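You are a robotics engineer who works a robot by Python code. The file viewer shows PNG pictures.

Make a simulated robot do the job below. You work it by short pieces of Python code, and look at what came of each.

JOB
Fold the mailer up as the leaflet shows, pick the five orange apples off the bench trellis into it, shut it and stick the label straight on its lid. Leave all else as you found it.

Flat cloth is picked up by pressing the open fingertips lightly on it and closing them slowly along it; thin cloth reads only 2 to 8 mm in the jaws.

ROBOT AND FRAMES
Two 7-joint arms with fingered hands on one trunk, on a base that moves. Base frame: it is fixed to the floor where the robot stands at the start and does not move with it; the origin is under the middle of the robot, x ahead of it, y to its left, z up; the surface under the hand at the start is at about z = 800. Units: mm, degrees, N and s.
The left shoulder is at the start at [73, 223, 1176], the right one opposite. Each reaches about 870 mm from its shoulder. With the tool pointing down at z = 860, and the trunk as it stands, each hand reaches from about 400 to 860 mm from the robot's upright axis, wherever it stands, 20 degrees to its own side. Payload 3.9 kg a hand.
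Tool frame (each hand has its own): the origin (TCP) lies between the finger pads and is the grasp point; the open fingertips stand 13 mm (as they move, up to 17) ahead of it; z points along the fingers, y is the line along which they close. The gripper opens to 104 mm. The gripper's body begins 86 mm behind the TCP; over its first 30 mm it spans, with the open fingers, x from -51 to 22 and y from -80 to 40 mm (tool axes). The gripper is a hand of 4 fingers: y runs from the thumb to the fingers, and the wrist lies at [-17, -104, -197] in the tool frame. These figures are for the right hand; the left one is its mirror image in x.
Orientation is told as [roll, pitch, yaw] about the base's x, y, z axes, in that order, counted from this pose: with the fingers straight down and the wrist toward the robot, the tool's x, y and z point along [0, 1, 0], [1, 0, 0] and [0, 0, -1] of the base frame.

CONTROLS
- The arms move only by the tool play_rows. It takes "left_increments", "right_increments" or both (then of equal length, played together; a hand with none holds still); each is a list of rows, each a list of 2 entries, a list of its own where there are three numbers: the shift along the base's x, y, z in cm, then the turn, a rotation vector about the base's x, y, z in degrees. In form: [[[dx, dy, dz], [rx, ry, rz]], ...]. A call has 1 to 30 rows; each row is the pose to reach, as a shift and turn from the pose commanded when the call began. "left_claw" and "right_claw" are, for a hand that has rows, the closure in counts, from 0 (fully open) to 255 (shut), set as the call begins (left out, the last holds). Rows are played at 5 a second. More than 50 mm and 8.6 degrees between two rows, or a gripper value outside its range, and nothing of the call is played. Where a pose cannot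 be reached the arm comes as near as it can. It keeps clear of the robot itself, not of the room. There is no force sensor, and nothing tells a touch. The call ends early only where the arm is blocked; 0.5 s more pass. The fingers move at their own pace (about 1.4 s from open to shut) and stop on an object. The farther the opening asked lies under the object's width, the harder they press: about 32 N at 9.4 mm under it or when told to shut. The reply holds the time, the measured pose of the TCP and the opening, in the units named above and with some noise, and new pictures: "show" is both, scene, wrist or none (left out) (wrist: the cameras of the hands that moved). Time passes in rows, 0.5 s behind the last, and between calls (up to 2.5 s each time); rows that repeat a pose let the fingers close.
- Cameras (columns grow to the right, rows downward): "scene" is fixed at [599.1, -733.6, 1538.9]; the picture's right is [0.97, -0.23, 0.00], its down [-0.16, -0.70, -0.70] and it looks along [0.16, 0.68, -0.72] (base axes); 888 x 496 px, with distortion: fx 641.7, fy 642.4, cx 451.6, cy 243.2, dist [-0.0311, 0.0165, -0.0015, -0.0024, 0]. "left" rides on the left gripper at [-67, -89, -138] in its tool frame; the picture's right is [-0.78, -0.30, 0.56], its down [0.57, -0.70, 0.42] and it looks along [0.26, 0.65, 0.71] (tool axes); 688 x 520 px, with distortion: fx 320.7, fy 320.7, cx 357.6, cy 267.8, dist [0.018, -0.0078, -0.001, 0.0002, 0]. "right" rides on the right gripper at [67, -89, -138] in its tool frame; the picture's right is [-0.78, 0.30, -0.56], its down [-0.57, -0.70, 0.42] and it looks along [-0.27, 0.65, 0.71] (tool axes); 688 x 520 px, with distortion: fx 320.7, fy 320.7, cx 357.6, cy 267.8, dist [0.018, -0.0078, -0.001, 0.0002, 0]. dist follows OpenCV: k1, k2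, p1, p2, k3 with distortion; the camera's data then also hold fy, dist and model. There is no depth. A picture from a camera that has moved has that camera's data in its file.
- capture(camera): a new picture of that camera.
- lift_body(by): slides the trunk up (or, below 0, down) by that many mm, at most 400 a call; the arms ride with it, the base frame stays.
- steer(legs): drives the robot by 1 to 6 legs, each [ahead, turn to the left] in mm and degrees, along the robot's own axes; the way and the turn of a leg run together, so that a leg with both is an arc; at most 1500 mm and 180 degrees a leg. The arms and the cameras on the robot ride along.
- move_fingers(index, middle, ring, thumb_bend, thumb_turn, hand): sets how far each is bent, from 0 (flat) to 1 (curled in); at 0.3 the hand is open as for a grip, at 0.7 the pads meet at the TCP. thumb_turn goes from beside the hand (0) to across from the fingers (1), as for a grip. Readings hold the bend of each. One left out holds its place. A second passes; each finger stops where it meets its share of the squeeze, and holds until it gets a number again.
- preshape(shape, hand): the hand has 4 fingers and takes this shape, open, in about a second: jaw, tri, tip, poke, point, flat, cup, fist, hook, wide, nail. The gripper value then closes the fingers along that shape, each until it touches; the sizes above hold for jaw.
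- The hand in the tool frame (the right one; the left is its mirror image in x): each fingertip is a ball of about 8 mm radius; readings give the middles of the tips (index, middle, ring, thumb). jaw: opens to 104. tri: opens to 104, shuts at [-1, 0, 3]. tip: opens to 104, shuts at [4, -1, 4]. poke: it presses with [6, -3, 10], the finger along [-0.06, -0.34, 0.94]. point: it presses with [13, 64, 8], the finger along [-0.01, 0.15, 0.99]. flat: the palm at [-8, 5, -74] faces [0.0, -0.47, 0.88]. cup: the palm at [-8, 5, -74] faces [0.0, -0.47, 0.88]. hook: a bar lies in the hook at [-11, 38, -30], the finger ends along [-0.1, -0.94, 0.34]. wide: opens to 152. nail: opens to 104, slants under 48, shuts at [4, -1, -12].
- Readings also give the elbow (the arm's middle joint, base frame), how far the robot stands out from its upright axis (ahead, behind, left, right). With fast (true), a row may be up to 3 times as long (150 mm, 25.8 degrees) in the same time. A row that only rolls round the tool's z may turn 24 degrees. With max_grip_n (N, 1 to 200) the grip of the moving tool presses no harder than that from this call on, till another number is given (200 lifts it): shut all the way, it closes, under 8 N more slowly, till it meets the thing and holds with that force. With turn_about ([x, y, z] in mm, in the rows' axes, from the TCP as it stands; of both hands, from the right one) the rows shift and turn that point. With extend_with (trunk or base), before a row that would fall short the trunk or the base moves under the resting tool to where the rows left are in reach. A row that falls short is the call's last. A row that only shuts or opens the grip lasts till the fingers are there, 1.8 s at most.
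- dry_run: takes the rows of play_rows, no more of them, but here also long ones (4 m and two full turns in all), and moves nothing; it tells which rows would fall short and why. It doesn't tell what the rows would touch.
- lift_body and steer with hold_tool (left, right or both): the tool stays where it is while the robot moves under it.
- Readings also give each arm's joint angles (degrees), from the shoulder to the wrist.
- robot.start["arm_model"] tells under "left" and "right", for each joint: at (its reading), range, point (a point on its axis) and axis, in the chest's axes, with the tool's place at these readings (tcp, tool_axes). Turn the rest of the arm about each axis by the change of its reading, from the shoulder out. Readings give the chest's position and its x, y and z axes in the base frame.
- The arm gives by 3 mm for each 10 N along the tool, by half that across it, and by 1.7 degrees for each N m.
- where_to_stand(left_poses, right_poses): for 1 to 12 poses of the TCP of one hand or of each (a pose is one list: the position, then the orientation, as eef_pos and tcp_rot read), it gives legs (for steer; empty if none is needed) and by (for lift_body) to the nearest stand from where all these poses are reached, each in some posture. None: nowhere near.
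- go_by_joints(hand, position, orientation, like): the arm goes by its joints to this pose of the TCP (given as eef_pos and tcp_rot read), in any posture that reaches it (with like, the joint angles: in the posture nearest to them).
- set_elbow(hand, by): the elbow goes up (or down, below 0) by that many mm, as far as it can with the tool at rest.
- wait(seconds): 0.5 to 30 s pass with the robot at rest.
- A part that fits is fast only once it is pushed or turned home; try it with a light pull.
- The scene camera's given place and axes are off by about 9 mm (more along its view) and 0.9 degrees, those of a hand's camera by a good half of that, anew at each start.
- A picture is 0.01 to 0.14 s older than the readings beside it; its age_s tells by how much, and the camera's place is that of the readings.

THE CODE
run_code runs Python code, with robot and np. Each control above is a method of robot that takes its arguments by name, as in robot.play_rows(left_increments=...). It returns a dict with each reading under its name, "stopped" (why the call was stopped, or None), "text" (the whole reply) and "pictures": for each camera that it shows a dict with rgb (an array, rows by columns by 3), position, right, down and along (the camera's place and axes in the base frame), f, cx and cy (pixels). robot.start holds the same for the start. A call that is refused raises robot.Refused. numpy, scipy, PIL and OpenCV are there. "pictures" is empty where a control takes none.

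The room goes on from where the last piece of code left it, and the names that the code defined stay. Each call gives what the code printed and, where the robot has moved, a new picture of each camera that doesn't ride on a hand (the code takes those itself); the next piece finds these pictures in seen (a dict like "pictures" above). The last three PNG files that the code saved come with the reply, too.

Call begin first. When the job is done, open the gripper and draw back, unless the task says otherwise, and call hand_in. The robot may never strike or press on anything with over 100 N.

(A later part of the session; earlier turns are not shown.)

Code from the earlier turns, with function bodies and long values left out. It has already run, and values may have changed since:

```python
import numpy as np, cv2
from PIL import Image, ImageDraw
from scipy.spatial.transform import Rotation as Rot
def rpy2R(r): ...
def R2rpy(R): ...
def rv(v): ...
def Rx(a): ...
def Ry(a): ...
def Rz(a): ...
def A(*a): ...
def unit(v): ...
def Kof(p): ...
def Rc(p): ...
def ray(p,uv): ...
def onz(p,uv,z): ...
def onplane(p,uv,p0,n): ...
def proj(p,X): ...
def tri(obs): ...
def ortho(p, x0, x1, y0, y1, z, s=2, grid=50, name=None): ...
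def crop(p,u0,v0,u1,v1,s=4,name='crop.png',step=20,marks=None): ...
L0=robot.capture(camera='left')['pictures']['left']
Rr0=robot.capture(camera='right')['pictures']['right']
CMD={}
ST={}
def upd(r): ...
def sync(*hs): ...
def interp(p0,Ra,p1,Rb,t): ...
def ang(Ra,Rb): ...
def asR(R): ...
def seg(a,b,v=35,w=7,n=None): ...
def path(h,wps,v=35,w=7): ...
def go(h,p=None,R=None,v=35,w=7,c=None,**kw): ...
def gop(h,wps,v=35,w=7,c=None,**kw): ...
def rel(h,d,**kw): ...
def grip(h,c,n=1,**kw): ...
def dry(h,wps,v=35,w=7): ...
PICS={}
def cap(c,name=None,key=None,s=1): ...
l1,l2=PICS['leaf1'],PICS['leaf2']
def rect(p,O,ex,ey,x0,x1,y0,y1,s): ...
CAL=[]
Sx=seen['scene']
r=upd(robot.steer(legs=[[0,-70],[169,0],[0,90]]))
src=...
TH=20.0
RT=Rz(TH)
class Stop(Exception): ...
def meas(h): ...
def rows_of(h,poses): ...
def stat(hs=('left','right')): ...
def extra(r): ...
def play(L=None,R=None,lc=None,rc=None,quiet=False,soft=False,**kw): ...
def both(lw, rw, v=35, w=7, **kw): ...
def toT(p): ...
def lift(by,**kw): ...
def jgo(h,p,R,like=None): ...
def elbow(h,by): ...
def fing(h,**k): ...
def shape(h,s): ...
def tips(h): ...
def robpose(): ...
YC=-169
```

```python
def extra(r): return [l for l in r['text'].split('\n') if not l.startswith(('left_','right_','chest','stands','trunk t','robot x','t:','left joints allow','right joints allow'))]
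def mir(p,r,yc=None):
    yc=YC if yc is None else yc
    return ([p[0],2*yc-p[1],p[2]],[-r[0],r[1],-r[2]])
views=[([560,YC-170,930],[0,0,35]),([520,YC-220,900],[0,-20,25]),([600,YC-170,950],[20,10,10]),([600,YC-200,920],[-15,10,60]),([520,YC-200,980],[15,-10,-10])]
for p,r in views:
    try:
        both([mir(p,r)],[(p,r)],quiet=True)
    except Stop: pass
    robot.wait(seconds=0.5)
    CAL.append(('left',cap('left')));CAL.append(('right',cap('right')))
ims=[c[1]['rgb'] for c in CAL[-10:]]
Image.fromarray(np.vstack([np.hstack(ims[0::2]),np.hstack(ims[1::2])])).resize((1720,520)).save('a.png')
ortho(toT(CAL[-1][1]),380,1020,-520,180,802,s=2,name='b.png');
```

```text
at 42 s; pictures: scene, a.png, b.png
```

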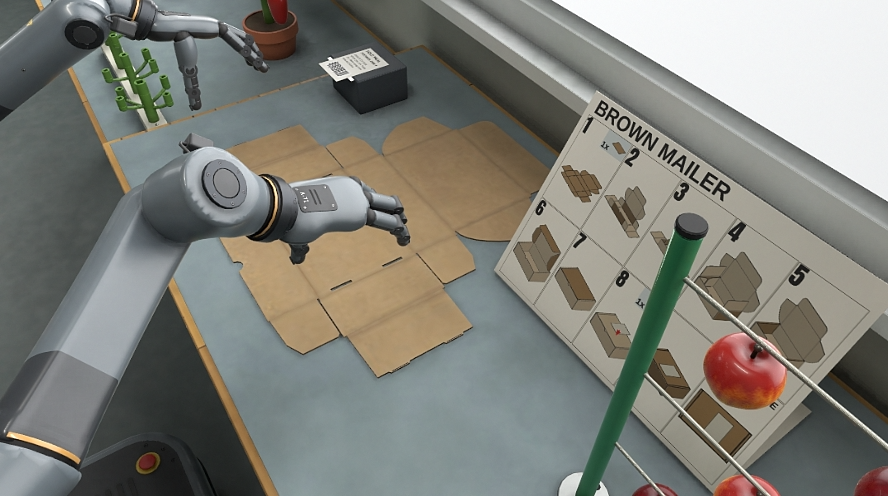

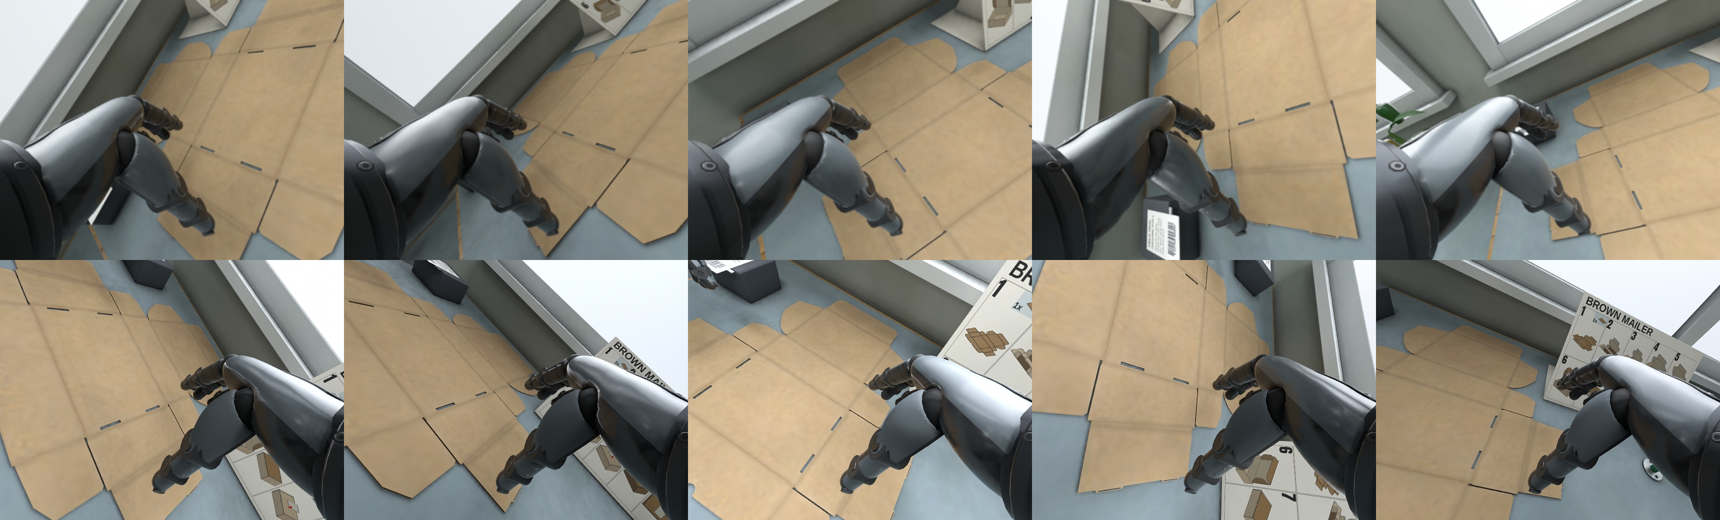

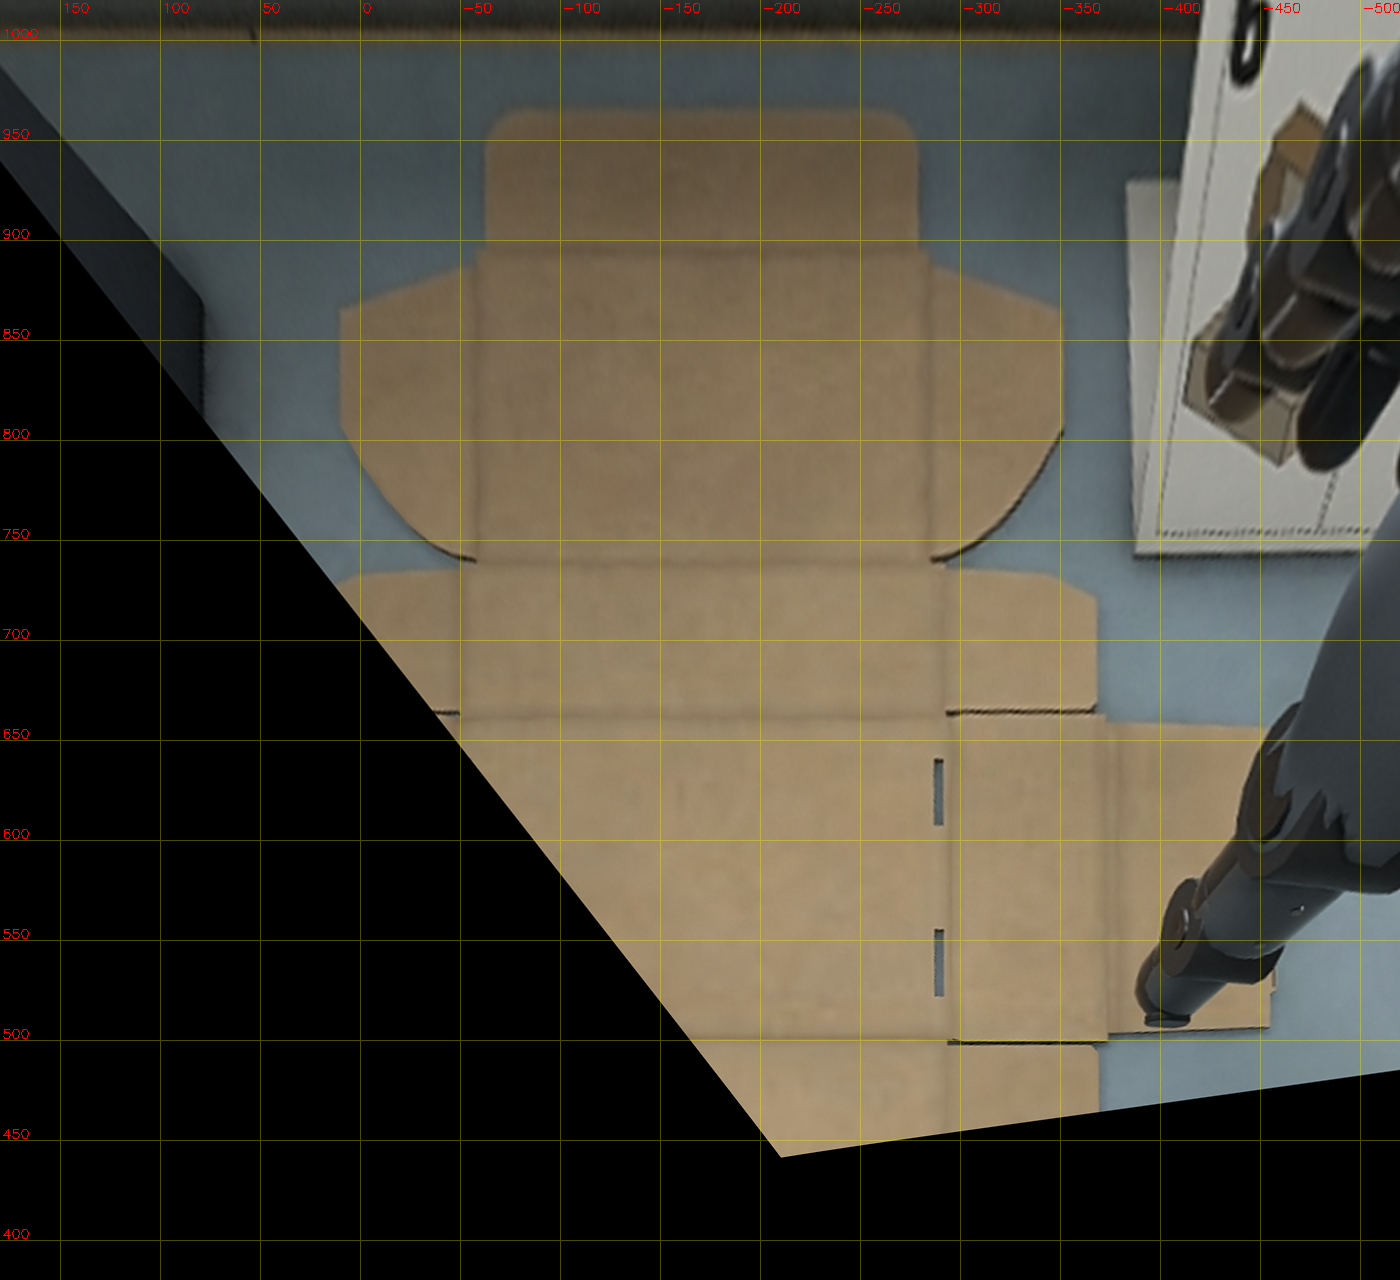

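```python
from scipy.optimize import least_squares
HM={'right':np.array([(688,290),(560,220),(470,180),(420,200),(352,240),(355,270),(385,290),(385,320),(350,370),(320,395),(295,440),(305,475),(335,475),(390,440),(450,425),(500,380),(620,480),(630,520),(688,520)]),
    'left':np.array([(0,270),(50,280),(150,220),(270,180),(320,205),(375,240),(372,265),(335,295),(380,350),(420,400),(440,460),(420,480),(350,450),(290,420),(240,370),(140,480),(125,520),(0,520)])}
VIEWS=[(c,toT(p)) for c,p in CAL]+[('right',toT(Rr0)),('left',toT(L0)),('scene',toT(Sx)),('right',toT(l1))]
CORR={c:np.zeros(6) for c in ('left','right','scene')}
def fix(c,p,x=None):
    x=CORR[c] if x is None else x
    q=dict(p); R=Rc(p); U,_,Vt=np.linalg.svd(R); R=U@Vt
    q['position']=np.array(p['position'])+R.T@x[:3]; R2=rv(x[3:])@R
    q['right'],q['down'],q['along']=R2; return q
F0=np.array([(624,-289),(539,-289),(624,-53),(539,-53),(865,10),(865,-351),(740,-50),(740,-292),(958,-70),(958,-272),(726,-360),(726,18),(506,-455),(657,-455),(506,113),(657,113),(430,-171),(434,-360),(434,18),(662,-368),(662,26),(499,-368),(499,26),(890,-58),(890,-284)],float)
F=np.c_[F0,np.full(len(F0),802.)]
def patch(c,p,X,h,s=2):
    g=np.arange(-h,h+.01,1/s); a,b=np.meshgrid(g,g,indexing='ij')
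    P=np.stack([X[0]+a.ravel(),X[1]+b.ravel(),np.full(a.size,X[2])],1)
    uv=proj(p,P).reshape(a.shape+(2,)).astype(np.float32)
    H,W=p['rgb'].shape[:2]; m=np.ones((H,W),np.uint8)
    if c in HM: cv2.fillPoly(m,[HM[c]],0)
    ok=cv2.remap(m,uv[...,0],uv[...,1],cv2.INTER_NEAREST)
    im=p['rgb'].astype(np.float32); f=(im[...,0]-im[...,2]); f=np.maximum(f,0)*0.5+0.5*(im[...,0])
    return cv2.GaussianBlur(cv2.remap(f,uv[...,0],uv[...,1],cv2.INTER_LINEAR),(0,0),1.5),ok
def res_of(p,X):
    q=proj(p,[X,X+[1,0,0],X+[0,1,0]]); return np.linalg.svd(q[1:]-q[0])[1][-1]
for it in range(3):
    obs=[]; V=[(c,fix(c,p)) for c,p in VIEWS]; h=22
    for j,X in enumerate(F):
        cand=[(res_of(p,X)*(1 if c!='left' else .7),i) for i,(c,p) in enumerate(V) if patch(c,p,X,h)[1].all() and (c!='scene' or it>0)]
        if len(cand)<2: continue
        ir=max(cand)[1]; T=patch(*V[ir],X,h)[0]
        for rs,i in cand if it>0 else cand+[(1,len(V)-2)]:
            c,p=V[i]; m=(30 if c=='scene' else 10) if it==0 else 5
            I=patch(c,p,X,h+m)[0]; M=cv2.matchTemplate(I,T,cv2.TM_CCOEFF_NORMED); _,mx,_,(b,a)=cv2.minMaxLoc(M)
            if mx<0.8 or not(0<a<M.shape[0]-1 and 0<b<M.shape[1]-1): continue
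            da=(M[a-1,b]-M[a+1,b])/(2*(M[a-1,b]-2*M[a,b]+M[a+1,b])); db=(M[a,b-1]-M[a,b+1])/(2*(M[a,b-1]-2*M[a,b]+M[a,b+1]))
            obs.append((i,j,proj(p,X+[(a+da)/2-m,(b+db)/2-m,0])[0]))
    nv=len(V); cs=['left','right','scene']
    def unpack(x): return {c:x[6*k:6*k+6] for k,c in enumerate(cs)},x[18:18+3*len(F)].reshape(-1,3),x[18+3*len(F):].reshape(-1,6)
    byv={i:[(j,uv) for ii,j,uv in obs if ii==i] for i in range(nv)}
    def fres(x):
        C,P,D=unpack(x); o=[]
        for i,(c,p) in enumerate(VIEWS):
            if not byv[i]: continue
            q=fix(c,p,C[c]+D[i]); o.append(((proj(q,P[[j for j,_ in byv[i]]])-np.array([uv for _,uv in byv[i]]))/0.4).ravel())
        o+=[(C[c]/np.array([4,4,4,.4,.4,.4])/(2 if c=='scene' else 1)) for c in cs]
        o.append(((P-F)/20).ravel()); o.append((P[:,2]-P[:,2].mean())/1.5); o.append((D/np.array([.6,.6,.6,.12,.12,.12])).ravel())
        return np.concatenate(o)
    x0=np.concatenate([CORR[c] for c in cs]+[F.ravel(),np.zeros(6*nv)])
    s=least_squares(fres,x0,loss='soft_l1',max_nfev=25); CORR,P,D=unpack(s.x); F=P.copy()
    print(it,len(obs),np.sqrt(np.mean(s.fun[:2*len(obs)]**2))*.4,{c:np.round(CORR[c],2).tolist() for c in cs})
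print(F); print(np.round(D,2))
```

```text
0 217 0.2139880840848795 {'left': [-1.99, -2.87, -1.8, 0.21, 0.15, -0.28], 'right': [-1.47, 1.57, -6.79, -0.12, -0.29, -0.04], 'scene': [0.37, -3.01, 6.64, 0.27, -1.11, 0.42]}
1 220 0.1700805505442978 {'left': [-4.12, -3.32, -5.56, 0.52, 0.3, -0.25], 'right': [-1.56, 0.18, -8.55, -0.17, -0.2, 0.03], 'scene': [1.68, 2.78, 19.31, -0.2, -0.93, 0.42]}
2 231 0.09111846616256321 {'left': [-4.0, -3.32, -5.51, 0.52, 0.31, -0.25], 'right': [-1.55, 0.22, -8.43, -0.18, -0.19, 0.03], 'scene': [1.84, 2.3, 18.9, -0.18, -0.92, 0.45]}
[[ 623.4 -291.5  802.8]
 [ 533.9 -288.8  802.9]
 [ 618.8  -47.8  802.7]
 [ 545.9  -53.1  802.6]
 [ 861.    20.4  802.8]
 [ 866.5 -347.6  803.2]
 [ 736.1  -39.7  802.2]
 [ 737.1 -286.3  802.5]
 [ 964.9  -67.6  802.9]
 [ 965.4 -274.1  803.1]
 [ 725.7 -357.   802.8]
 [ 720.8   22.3  802.6]
 [ 505.5 -452.9  803.4]
 [ 655.7 -453.6  803.1]
 [ 507.2  115.9  802.8]
 [ 664.9  115.   802.7]
 [ 423.5 -166.1  803.2]
 [ 439.5 -357.8  802.8]
 [ 435.1   19.5  802.8]
 [ 661.  -365.   802.7]
 [ 662.    27.5  802.6]
 [ 493.7 -369.   802.8]
 [ 500.4   22.9  802.6]
 [ 895.3  -55.7  802.5]
 [ 895.3 -286.3  802.7]]
[[-0.7  0.3 -0.1  0.1  0.   0. ]
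 [-0.   0.1 -0.1  0.  -0.1 -0. ]
 [ 0.2 -0.2 -0.4 -0.1  0.  -0. ]
 [ 0.1  1.1 -0.7  0.1 -0.1 -0.1]
 [-0.1 -0.1 -0.3  0.   0.1  0.1]
 [-0.7 -0.1  1.1 -0.   0.1 -0. ]
 [-0.2  0.1  0.1  0.1 -0.  -0. ]
 [ 0.   0.1 -0.1  0.   0.  -0. ]
 [-0.1  0.3 -0.1  0.1  0.  -0.1]
 [ 0.4 -0.  -0.2 -0.1  0.   0. ]
 [ 0.2  0.2  0.3  0.  -0.1  0. ]
 [ 0.2 -0.2 -0.2 -0.  -0.   0. ]
 [ 0.1 -0.2  0.5 -0.  -0.1 -0. ]
 [ 0.1 -0.1 -0.  -0.   0.   0. ]
 [-0.1 -0.6  0.5 -0.1  0.1  0.1]
 [ 0.1 -0.1 -0.6 -0.1  0.  -0. ]
 [-0.4 -0.7  0.6  0.   0.1  0. ]
 [ 0.   0.   0.  -0.  -0.   0. ]
 [ 0.3  0.1  0.1 -0.  -0.1  0. ]]
at 42 s; pictures: none, as the robot has not moved
```

```python
src = r'''
def cap(c,name=None,key=None,s=1,marks=None):
    r=upd(robot.capture(camera=c)); p=fix(c,toT(r['pictures'][c])); p['st']=dict(ST); p['cam']=c
    PICS[c]=p
    if key: PICS[key]=p
    if name:
        H,W=p['rgb'].shape[:2]
        if marks is not None: crop(p,0,0,W,H,s,name,50,marks)
        else:
            im=Image.fromarray(p['rgb'])
            if s!=1: im=im.resize((int(W*s),int(H*s)),Image.LANCZOS)
            im.save(name)
    return p
'''
open('h4.py','w').write(src); exec(src)
V=[(c,fix(c,p,CORR[c]+D[i])) for i,(c,p) in enumerate(VIEWS)]
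def mosaic(V,x0,x1,y0,y1,z,s):
    xs=np.arange(x1,x0,-1/s); ys=np.arange(y1,y0,-1/s); Y,X=np.meshgrid(ys,xs); P=np.stack([X.ravel(),Y.ravel(),np.full(X.size,z)],1)
    acc=np.zeros(X.shape+(3,)); W=np.zeros(X.shape)
    for c,p in V:
        uv=proj(p,P).reshape(X.shape+(2,)).astype(np.float32); H,Wd=p['rgb'].shape[:2]; m=np.ones((H,Wd),np.uint8)
        if c in HM: cv2.fillPoly(m,[HM[c]],0)
        ok=cv2.remap(m,uv[...,0],uv[...,1],cv2.INTER_NEAREST); d=P-p['position']; r=np.linalg.norm(d,axis=1)
        w=((-d[:,2]/r**2*p['f'])**6).reshape(X.shape)*ok*(.2 if c=='left' else 1)
        acc+=cv2.remap(p['rgb'],uv[...,0],uv[...,1],cv2.INTER_CUBIC)*w[...,None]; W+=w
    return (acc/np.maximum(W,1e-9)[...,None]).astype(np.uint8)
im=mosaic(V,400,1000,-480,140,802.8,2.5)
for x in range(400,1000,20): cv2.putText(im,str(x),(2,int((1000-x)*2.5)+4),0,.4,(255,255,0),1); cv2.line(im,(30,int((1000-x)*2.5)),(40,int((1000-x)*2.5)),(255,255,0))
for y in range(-480,140,20): cv2.putText(im,str(y),(int((140-y)*2.5)-12,12),0,.4,(255,255,0),1); cv2.line(im,(int((140-y)*2.5),14),(int((140-y)*2.5),24),(255,255,0))
Image.fromarray(im).save('a.png')
cap('right','r.png',s=1.5,marks=np.r_[tips('right'),tips('left')]); cap('scene','s.png',s=1.5,marks=np.r_[tips('right'),tips('left')]);
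```

```text
at 42 s; pictures: a.png, r.png, s.png
```

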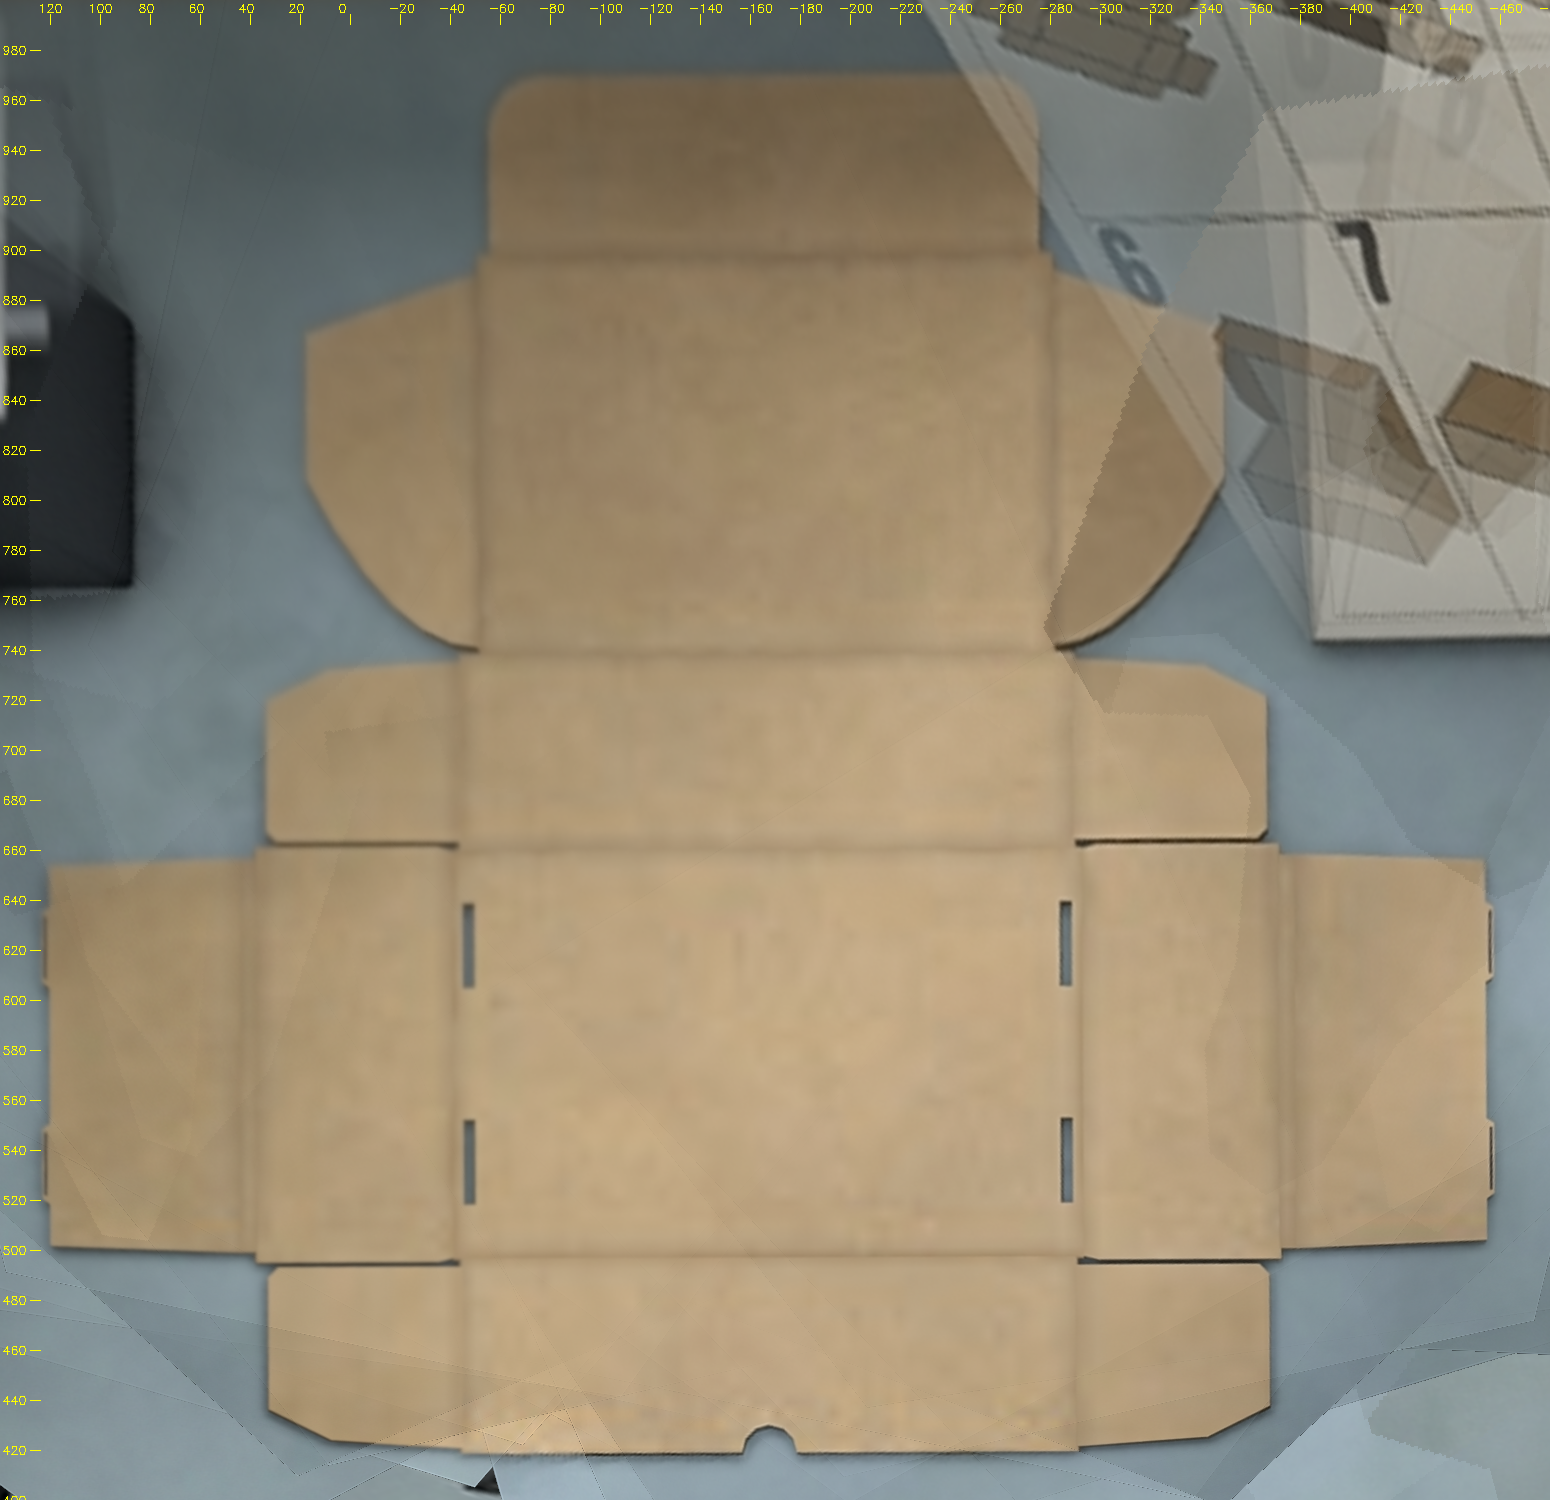

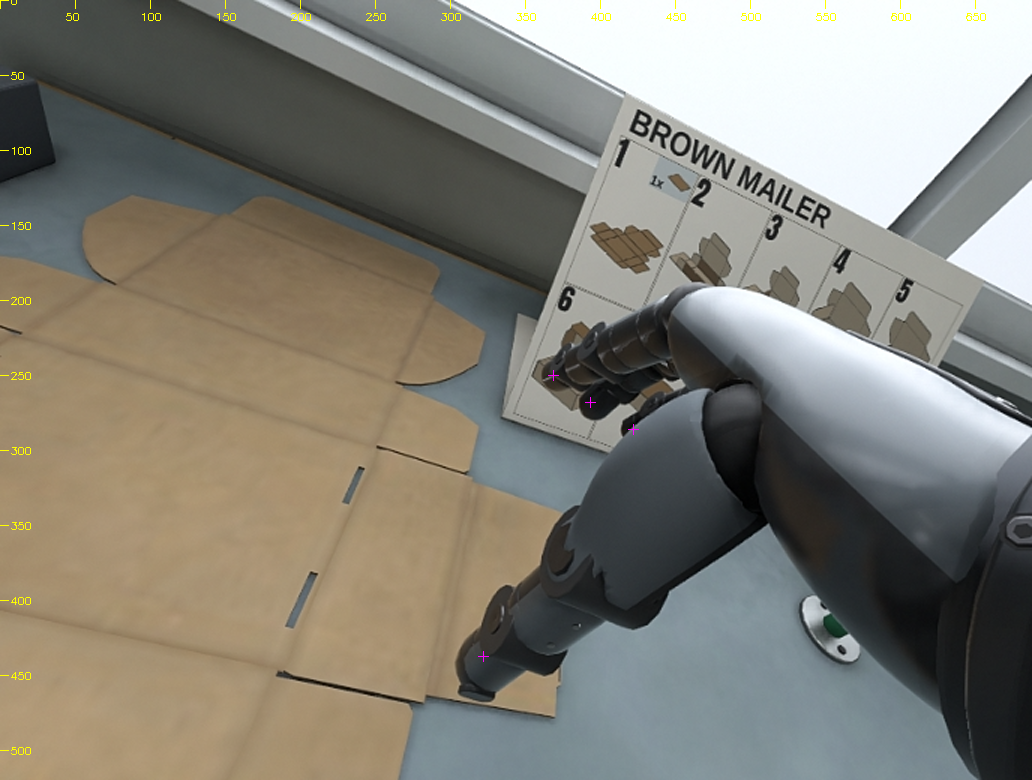

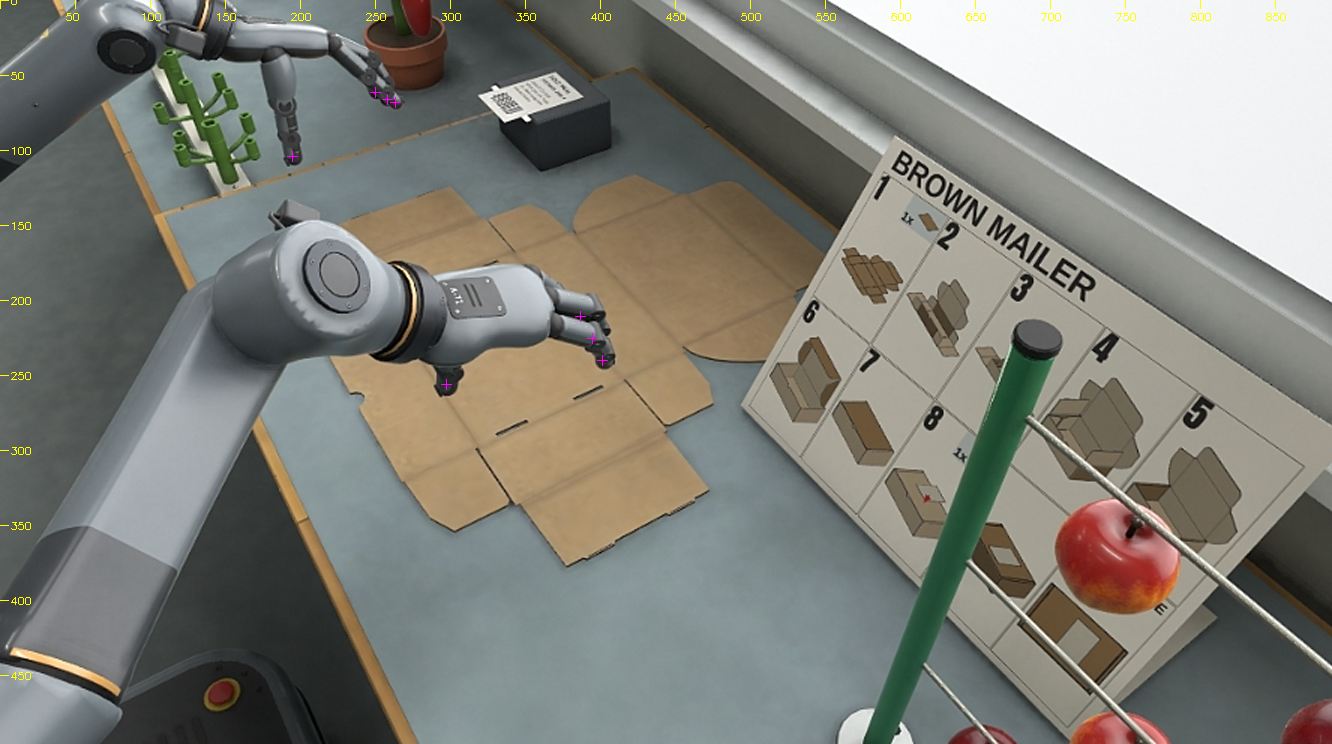

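```python
both([([520,YC+260,1000],[0,0,0])],[([600,YC-250,950],[0,0,0])],quiet=True)
FT={}
for b in [0,.1,.2,.3,.4,.5,.6,.7,.8,.9,1.0]:
    fing('right',index=b,middle=b,ring=b,thumb_bend=0.0,thumb_turn=0.0)
    FT[b]=np.array(ST['right_fingertips']); print(b,ST['right_bend'],ST['right_fingertips'])
fing('right',index=0,middle=0,ring=0)
TT={}
for tt in (0,.25,.5,.75,1):
    for b in (0,.3,.6,1):
        fing('right',thumb_bend=b,thumb_turn=tt); TT[tt,b]=np.array(ST['right_fingertips'][3]); print(tt,b,ST['right_bend'][3:],ST['right_fingertips'][3])
```

```text
0 [0.16, 0.05, 0.0, 0.08, 0.57] [[14.2, 77.1, -6.7], [-11.3, 98.3, -14.3], [-39.3, 97.3, -24.2], [59.6, -76.3, -22.1]]
0.1 [0.1, 0.1, 0.1, 0.02, 0.0] [[15.5, 83.9, -12.1], [-11.2, 91.7, -7.2], [-36.0, 85.9, -12.9], [107.2, -46.3, -88.8]]
0.2 [0.19, 0.2, 0.2, 0.02, 0.0] [[14.0, 73.5, -3.9], [-10.7, 76.1, 0.5], [-36.4, 73.1, -5.1], [107.2, -46.3, -88.8]]
0.3 [0.31, 0.3, 0.3, 0.02, 0.0] [[11.9, 59.0, 3.3], [-11.9, 59.4, 4.3], [-35.0, 59.9, 0.7], [107.2, -46.3, -88.8]]
0.4 [0.38, 0.4, 0.4, 0.02, 0.0] [[10.3, 48.3, 3.8], [-11.4, 46.6, 4.4], [-34.0, 47.4, 0.5], [107.2, -46.3, -88.8]]
0.5 [0.5, 0.5, 0.5, 0.02, 0.0] [[10.1, 33.8, 4.0], [-11.2, 34.2, 3.8], [-31.2, 34.6, 0.0], [107.2, -46.3, -88.8]]
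0.6 [0.59, 0.59, 0.6, 0.02, 0.0] [[8.5, 21.1, 4.2], [-11.3, 20.9, 4.0], [-30.8, 20.3, 0.1], [107.2, -46.3, -88.8]]
0.7 [0.7, 0.7, 0.69, 0.02, 0.0] [[7.2, 7.8, 3.3], [-10.3, 8.1, 4.4], [-30.8, 9.1, 0.4], [107.2, -46.3, -88.8]]
0.8 [0.77, 0.8, 0.8, 0.02, 0.0] [[5.4, -7.3, -8.3], [-11.1, -9.3, -15.9], [-28.8, -9.9, -17.5], [107.2, -46.3, -88.8]]
0.9 [0.86, 0.9, 0.9, 0.01, 0.0] [[6.2, -16.0, -28.0], [-10.5, -14.2, -38.1], [-29.1, -16.5, -41.8], [107.2, -46.3, -88.8]]
1.0 [0.95, 1.0, 1.0, 0.02, 0.0] [[7.1, -12.8, -48.0], [-11.2, -8.3, -54.6], [-30.3, -10.7, -61.3], [107.2, -46.3, -88.8]]
0 0 [0.02, 0.0] [107.2, -46.3, -88.8]
0 0.3 [0.01, 0.0] [107.8, -29.9, -80.5]
0 0.6 [0.44, 0.0] [99.4, -0.4, -66.1]
0 1 [1.0, 0.0] [43.4, 41.0, -53.9]
0.25 0 [0.1, 0.24] [95.7, -54.7, -52.7]
0.25 0.3 [0.29, 0.24] [96.2, -45.8, -48.0]
0.25 0.6 [0.48, 0.25] [85.2, -10.9, -37.3]
0.25 1 [0.97, 0.26] [44.3, 35.2, -41.7]
0.5 0 [0.0, 0.47] [71.6, -68.5, -28.3]
0.5 0.3 [0.32, 0.49] [71.8, -56.1, -20.8]
0.5 0.6 [0.12, 0.51] [68.3, -38.8, -14.5]
0.5 1 [0.97, 0.51] [34.8, 32.3, -34.1]
0.75 0 [0.27, 0.71] [40.1, -70.0, -8.9]
0.75 0.3 [0.31, 0.73] [38.0, -61.2, -4.4]
0.75 0.6 [0.32, 0.76] [34.8, -40.6, 2.3]
0.75 1 [0.32, 0.77] [29.4, 8.5, -2.6]
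1 0 [0.14, 0.95] [2.9, -73.6, -3.5]
1 0.3 [0.31, 0.98] [0.2, -59.6, 0.8]
1 0.6 [0.32, 1.0] [-2.3, -36.2, 6.5]
1 1 [0.32, 1.0] [4.1, 7.8, 0.0]
at 81 s; pictures: scene
```

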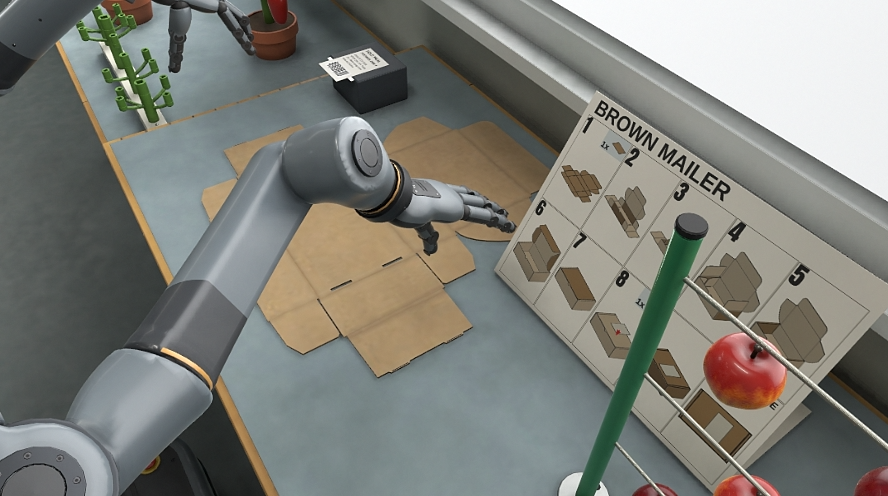

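```python
shape('right','jaw')
print(dry('left',[([560,-40,1000],[30,0,0])])); print(dry('right',[([580,-230,1000],[0,-25,65])]))
both([([560,-20,1000],[0,0,0])],[([580,-200,1000],[0,-35,65])])
def side(p,h,name=None,s=4):
    P,R=meas(h); ys=np.arange(-170,130,1/s); zs=np.arange(-230,40,1/s); Y,Z=np.meshgrid(ys,zs)
    X=P+np.stack([np.full(Y.size,-8. if h=='left' else 8.),Y.ravel(),Z.ravel()],1)@R.T
    uv=proj(p,X).reshape(Y.shape+(2,)).astype(np.float32); im=cv2.remap(p['rgb'],uv[...,0],uv[...,1],cv2.INTER_CUBIC)
    for y in range(-160,130,20): cv2.putText(im,str(y),(int((y+170)*s)-10,12),0,.35,(255,255,0),1)
    for z in range(-220,40,20): cv2.putText(im,str(z),(2,int((z+230)*s)+4),0,.35,(255,255,0),1)
    for y in range(-160,130,20):
        for z in range(-220,40,20): cv2.circle(im,(int((y+170)*s),int((z+230)*s)),1,(255,255,0),-1)
    if name: Image.fromarray(im).save(name)
    return im
p=cap('right','r.png',s=1.5); side(p,'left','a.png');
```

```text
every row is in reach
left fingertips at the last pose, as now bent (base frame): [[599.0, 166.0, 992.0], [593.0, 185.0, 1002.0], [586.0, 203.0, 1018.0], [484.0, 134.0, 999.0]]
every row is in reach
right fingertips at the last pose, as now bent (base frame): [[617.0, 36.0, 1022.0], [640.0, 38.0, 1024.0], [664.0, 34.0, 1027.0], [620.0, -69.0, 976.0]]
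  L p=[ 561.   -19.9 1000.1] rpy=[0.2 0.1 0.1] err=[1.  0.1 0.1] aerr=0.2 gap=104.0 j=[17, 15, -23, 116, 3, -92, 31] elb=[188, 114, 1017] t=85.1
  R p=[ 582.  -199.6 1003.2] rpy=[ -0.2 -34.9  65.2] err=[2.  0.4 3.2] aerr=0.2 gap=99.0 j=[35, 57, -46, 110, 101, -22, -40] elb=[238, -604, 1156] t=85.1
at 85 s; pictures: scene, r.png, a.png
```

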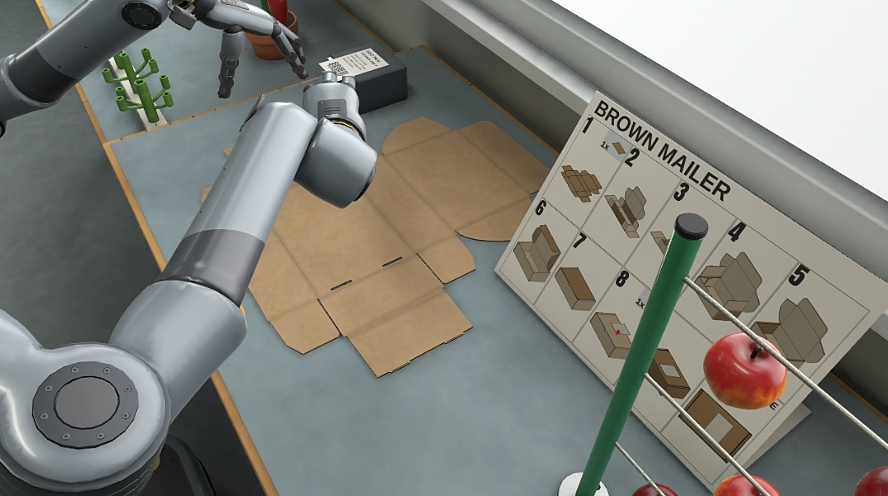

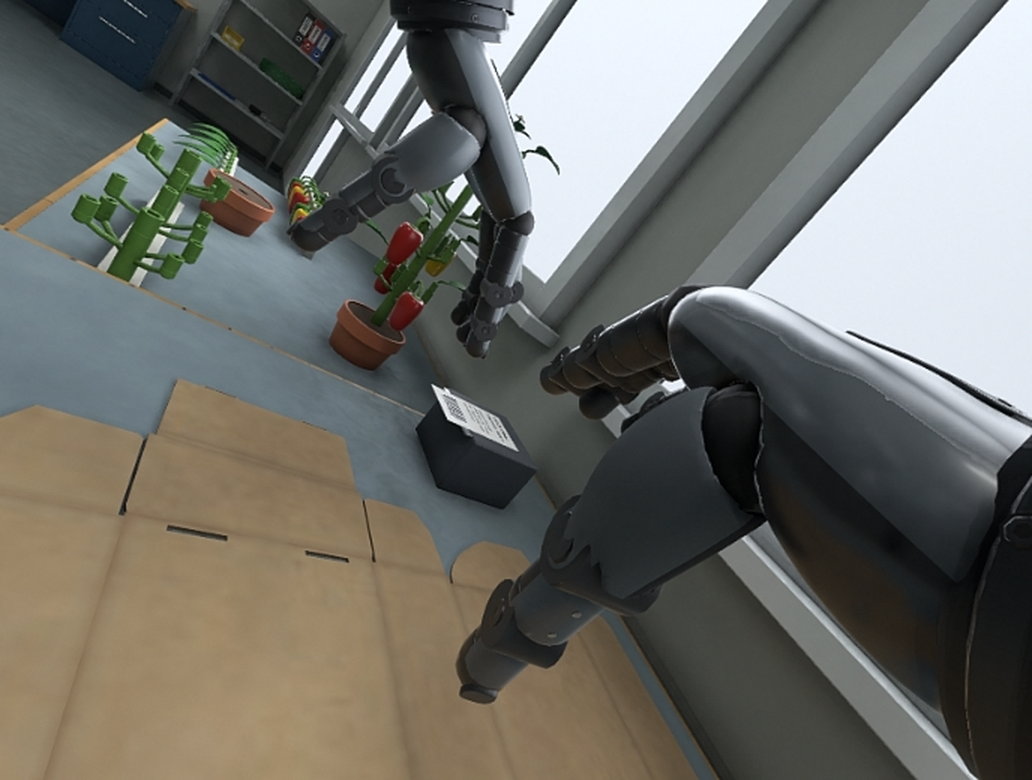

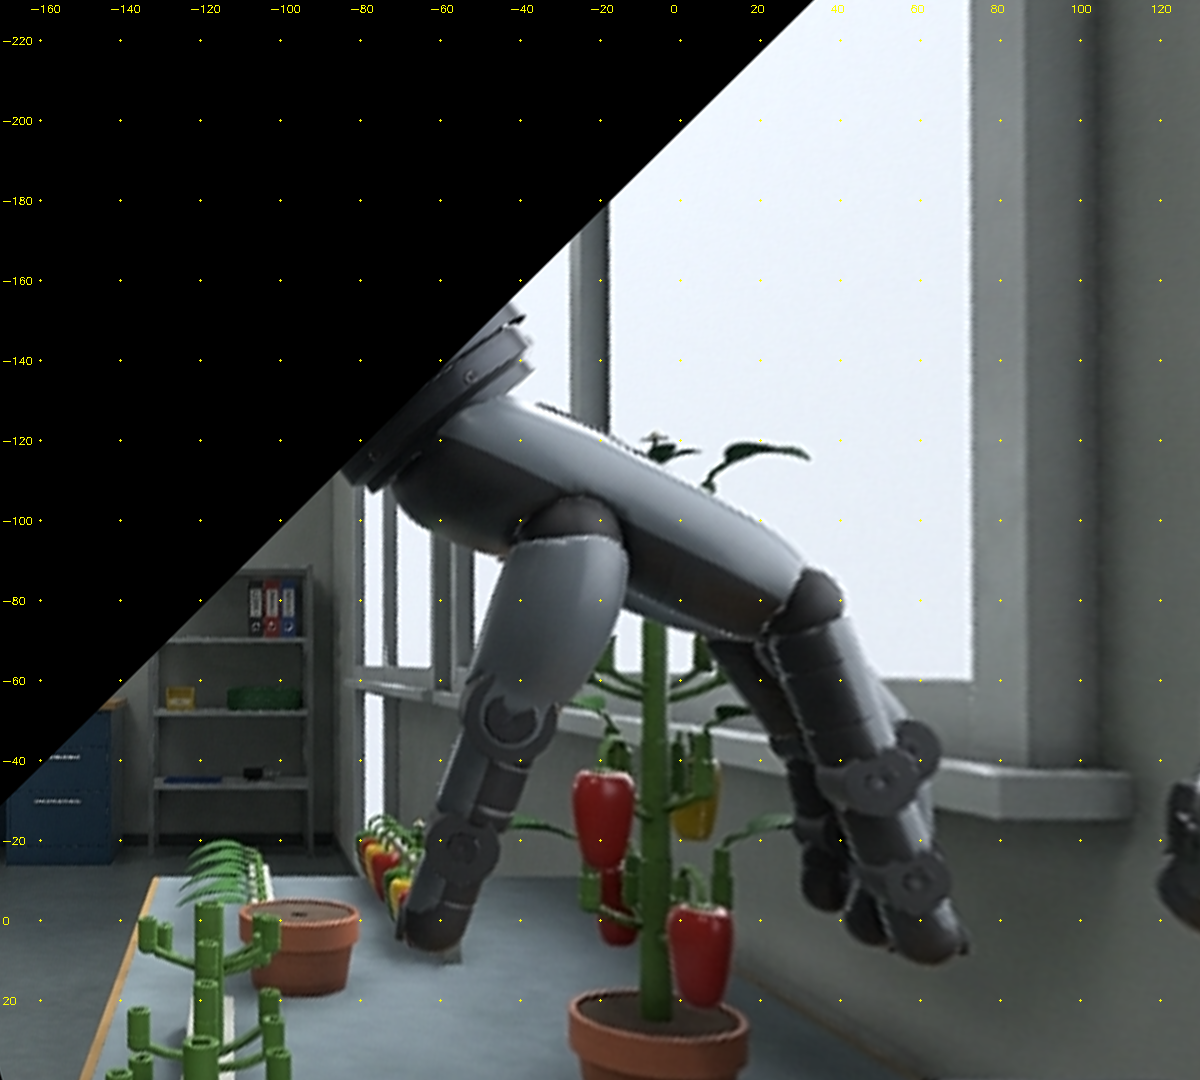

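```python
go('right',[540,-205,1000],[0,-35,70],quiet=True)
def sd(lbl):
    robot.wait(seconds=0.7); p=cap('right'); im=side(p,'left',s=3)[240:,150:].copy(); cv2.putText(im,lbl,(300,30),0,.9,(255,0,0),2)
    print(lbl,ST['left_finger_gap'],ST['left_bend'],ST['left_fingertips']); return im
ims=[]
shape('left','nail'); ims.append(sd('nail0'))
for c in (140,200,255):
    grip('left',c,quiet=True); ims.append(sd(f'nail{c}'))
Image.fromarray(np.vstack([np.hstack(ims[:2]),np.hstack(ims[2:])])).save('a.png')
ims=[]
for s_ in ('poke','point','flat','hook'):
    shape('left',s_); ims.append(sd(s_))
Image.fromarray(np.vstack([np.hstack(ims[:2]),np.hstack(ims[2:])])).save('b.png')
ims=[]
shape('left','wide'); ims.append(sd('wide'))
shape('left','jaw'); grip('left',255,quiet=True); ims.append(sd('jaw255'))
shape('left','tip'); grip('left',255,quiet=True); ims.append(sd('tip255'))
shape('left','fist'); ims.append(sd('fist'))
Image.fromarray(np.vstack([np.hstack(ims[:2]),np.hstack(ims[2:])])).save('c.png')
shape('left','jaw')
```

```text
nail0 98.1 [0.32, 0.9, 0.93, 0.3, 0.98] [[-12.5, 57.8, 3.5], [10.8, -2.8, -40.8], [29.4, -6.9, -51.0], [0.0, -60.2, 1.0]]
nail140 46.4 [0.62, 0.93, 0.95, 0.4, 1.0] [[-10.2, 29.8, -13.2], [10.5, -4.2, -46.0], [30.3, -6.6, -53.6], [-1.5, -31.5, -13.3]]
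nail200 23.4 [0.72, 0.93, 0.95, 0.5, 1.0] [[-9.3, 17.8, -11.9], [11.2, -3.2, -46.0], [30.3, -6.6, -53.6], [-1.5, -20.5, -12.9]]
nail255 0.0 [0.77, 0.93, 0.95, 0.55, 1.0] [[-6.6, 1.6, -12.1], [11.2, -3.2, -46.0], [30.3, -6.6, -53.6], [-0.1, -7.1, -13.6]]
poke 0.0 [0.73, 0.91, 0.92, 1.0, 0.84] [[-5.7, -6.5, 1.0], [11.0, -2.8, -43.2], [29.7, -7.2, -49.7], [-18.0, 3.6, -34.3]]
point 0.0 [0.26, 0.96, 0.97, 0.96, 0.83] [[-12.8, 66.3, -1.6], [10.1, -7.9, -51.6], [30.2, -10.3, -57.1], [-20.1, 34.2, -28.2]]
flat 95.9 [0.02, 0.06, 0.06, 0.34, 0.04] [[-15.1, 94.4, -22.5], [11.2, 98.1, -10.7], [38.0, 90.4, -16.2], [-42.3, 55.3, -44.7]]
hook 40.0 [0.58, 0.5, 0.55, 0.74, 0.12] [[-11.1, 35.5, -14.8], [11.2, 40.3, -9.5], [32.9, 34.0, -14.3], [-48.3, 49.4, -42.0]]
wide 145.3 [0.17, 0.18, 0.18, 0.0, 0.93] [[-14.9, 79.2, -12.4], [11.6, 79.9, -12.0], [37.5, 76.0, -12.9], [-5.3, -80.2, -10.2]]
jaw255 0.0 [0.71, 0.71, 0.71, 0.7, 1.0] [[-6.5, 3.6, 4.2], [11.6, 3.3, 2.8], [29.9, 4.1, -0.5], [1.3, -5.0, 1.8]]
tip255 0.2 [0.69, 0.93, 0.95, 0.7, 1.0] [[-7.2, 3.7, 4.8], [10.5, -3.0, -45.6], [30.3, -7.1, -53.6], [0.1, -7.6, 2.6]]
fist 0.2 [0.8, 0.79, 0.97, 0.89, 1.0] [[-7.1, -2.7, -20.8], [11.3, 2.1, -20.6], [30.5, -10.3, -55.9], [-1.4, 17.1, -12.1]]
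at 120 s; pictures: scene, a.png, b.png, c.png
```

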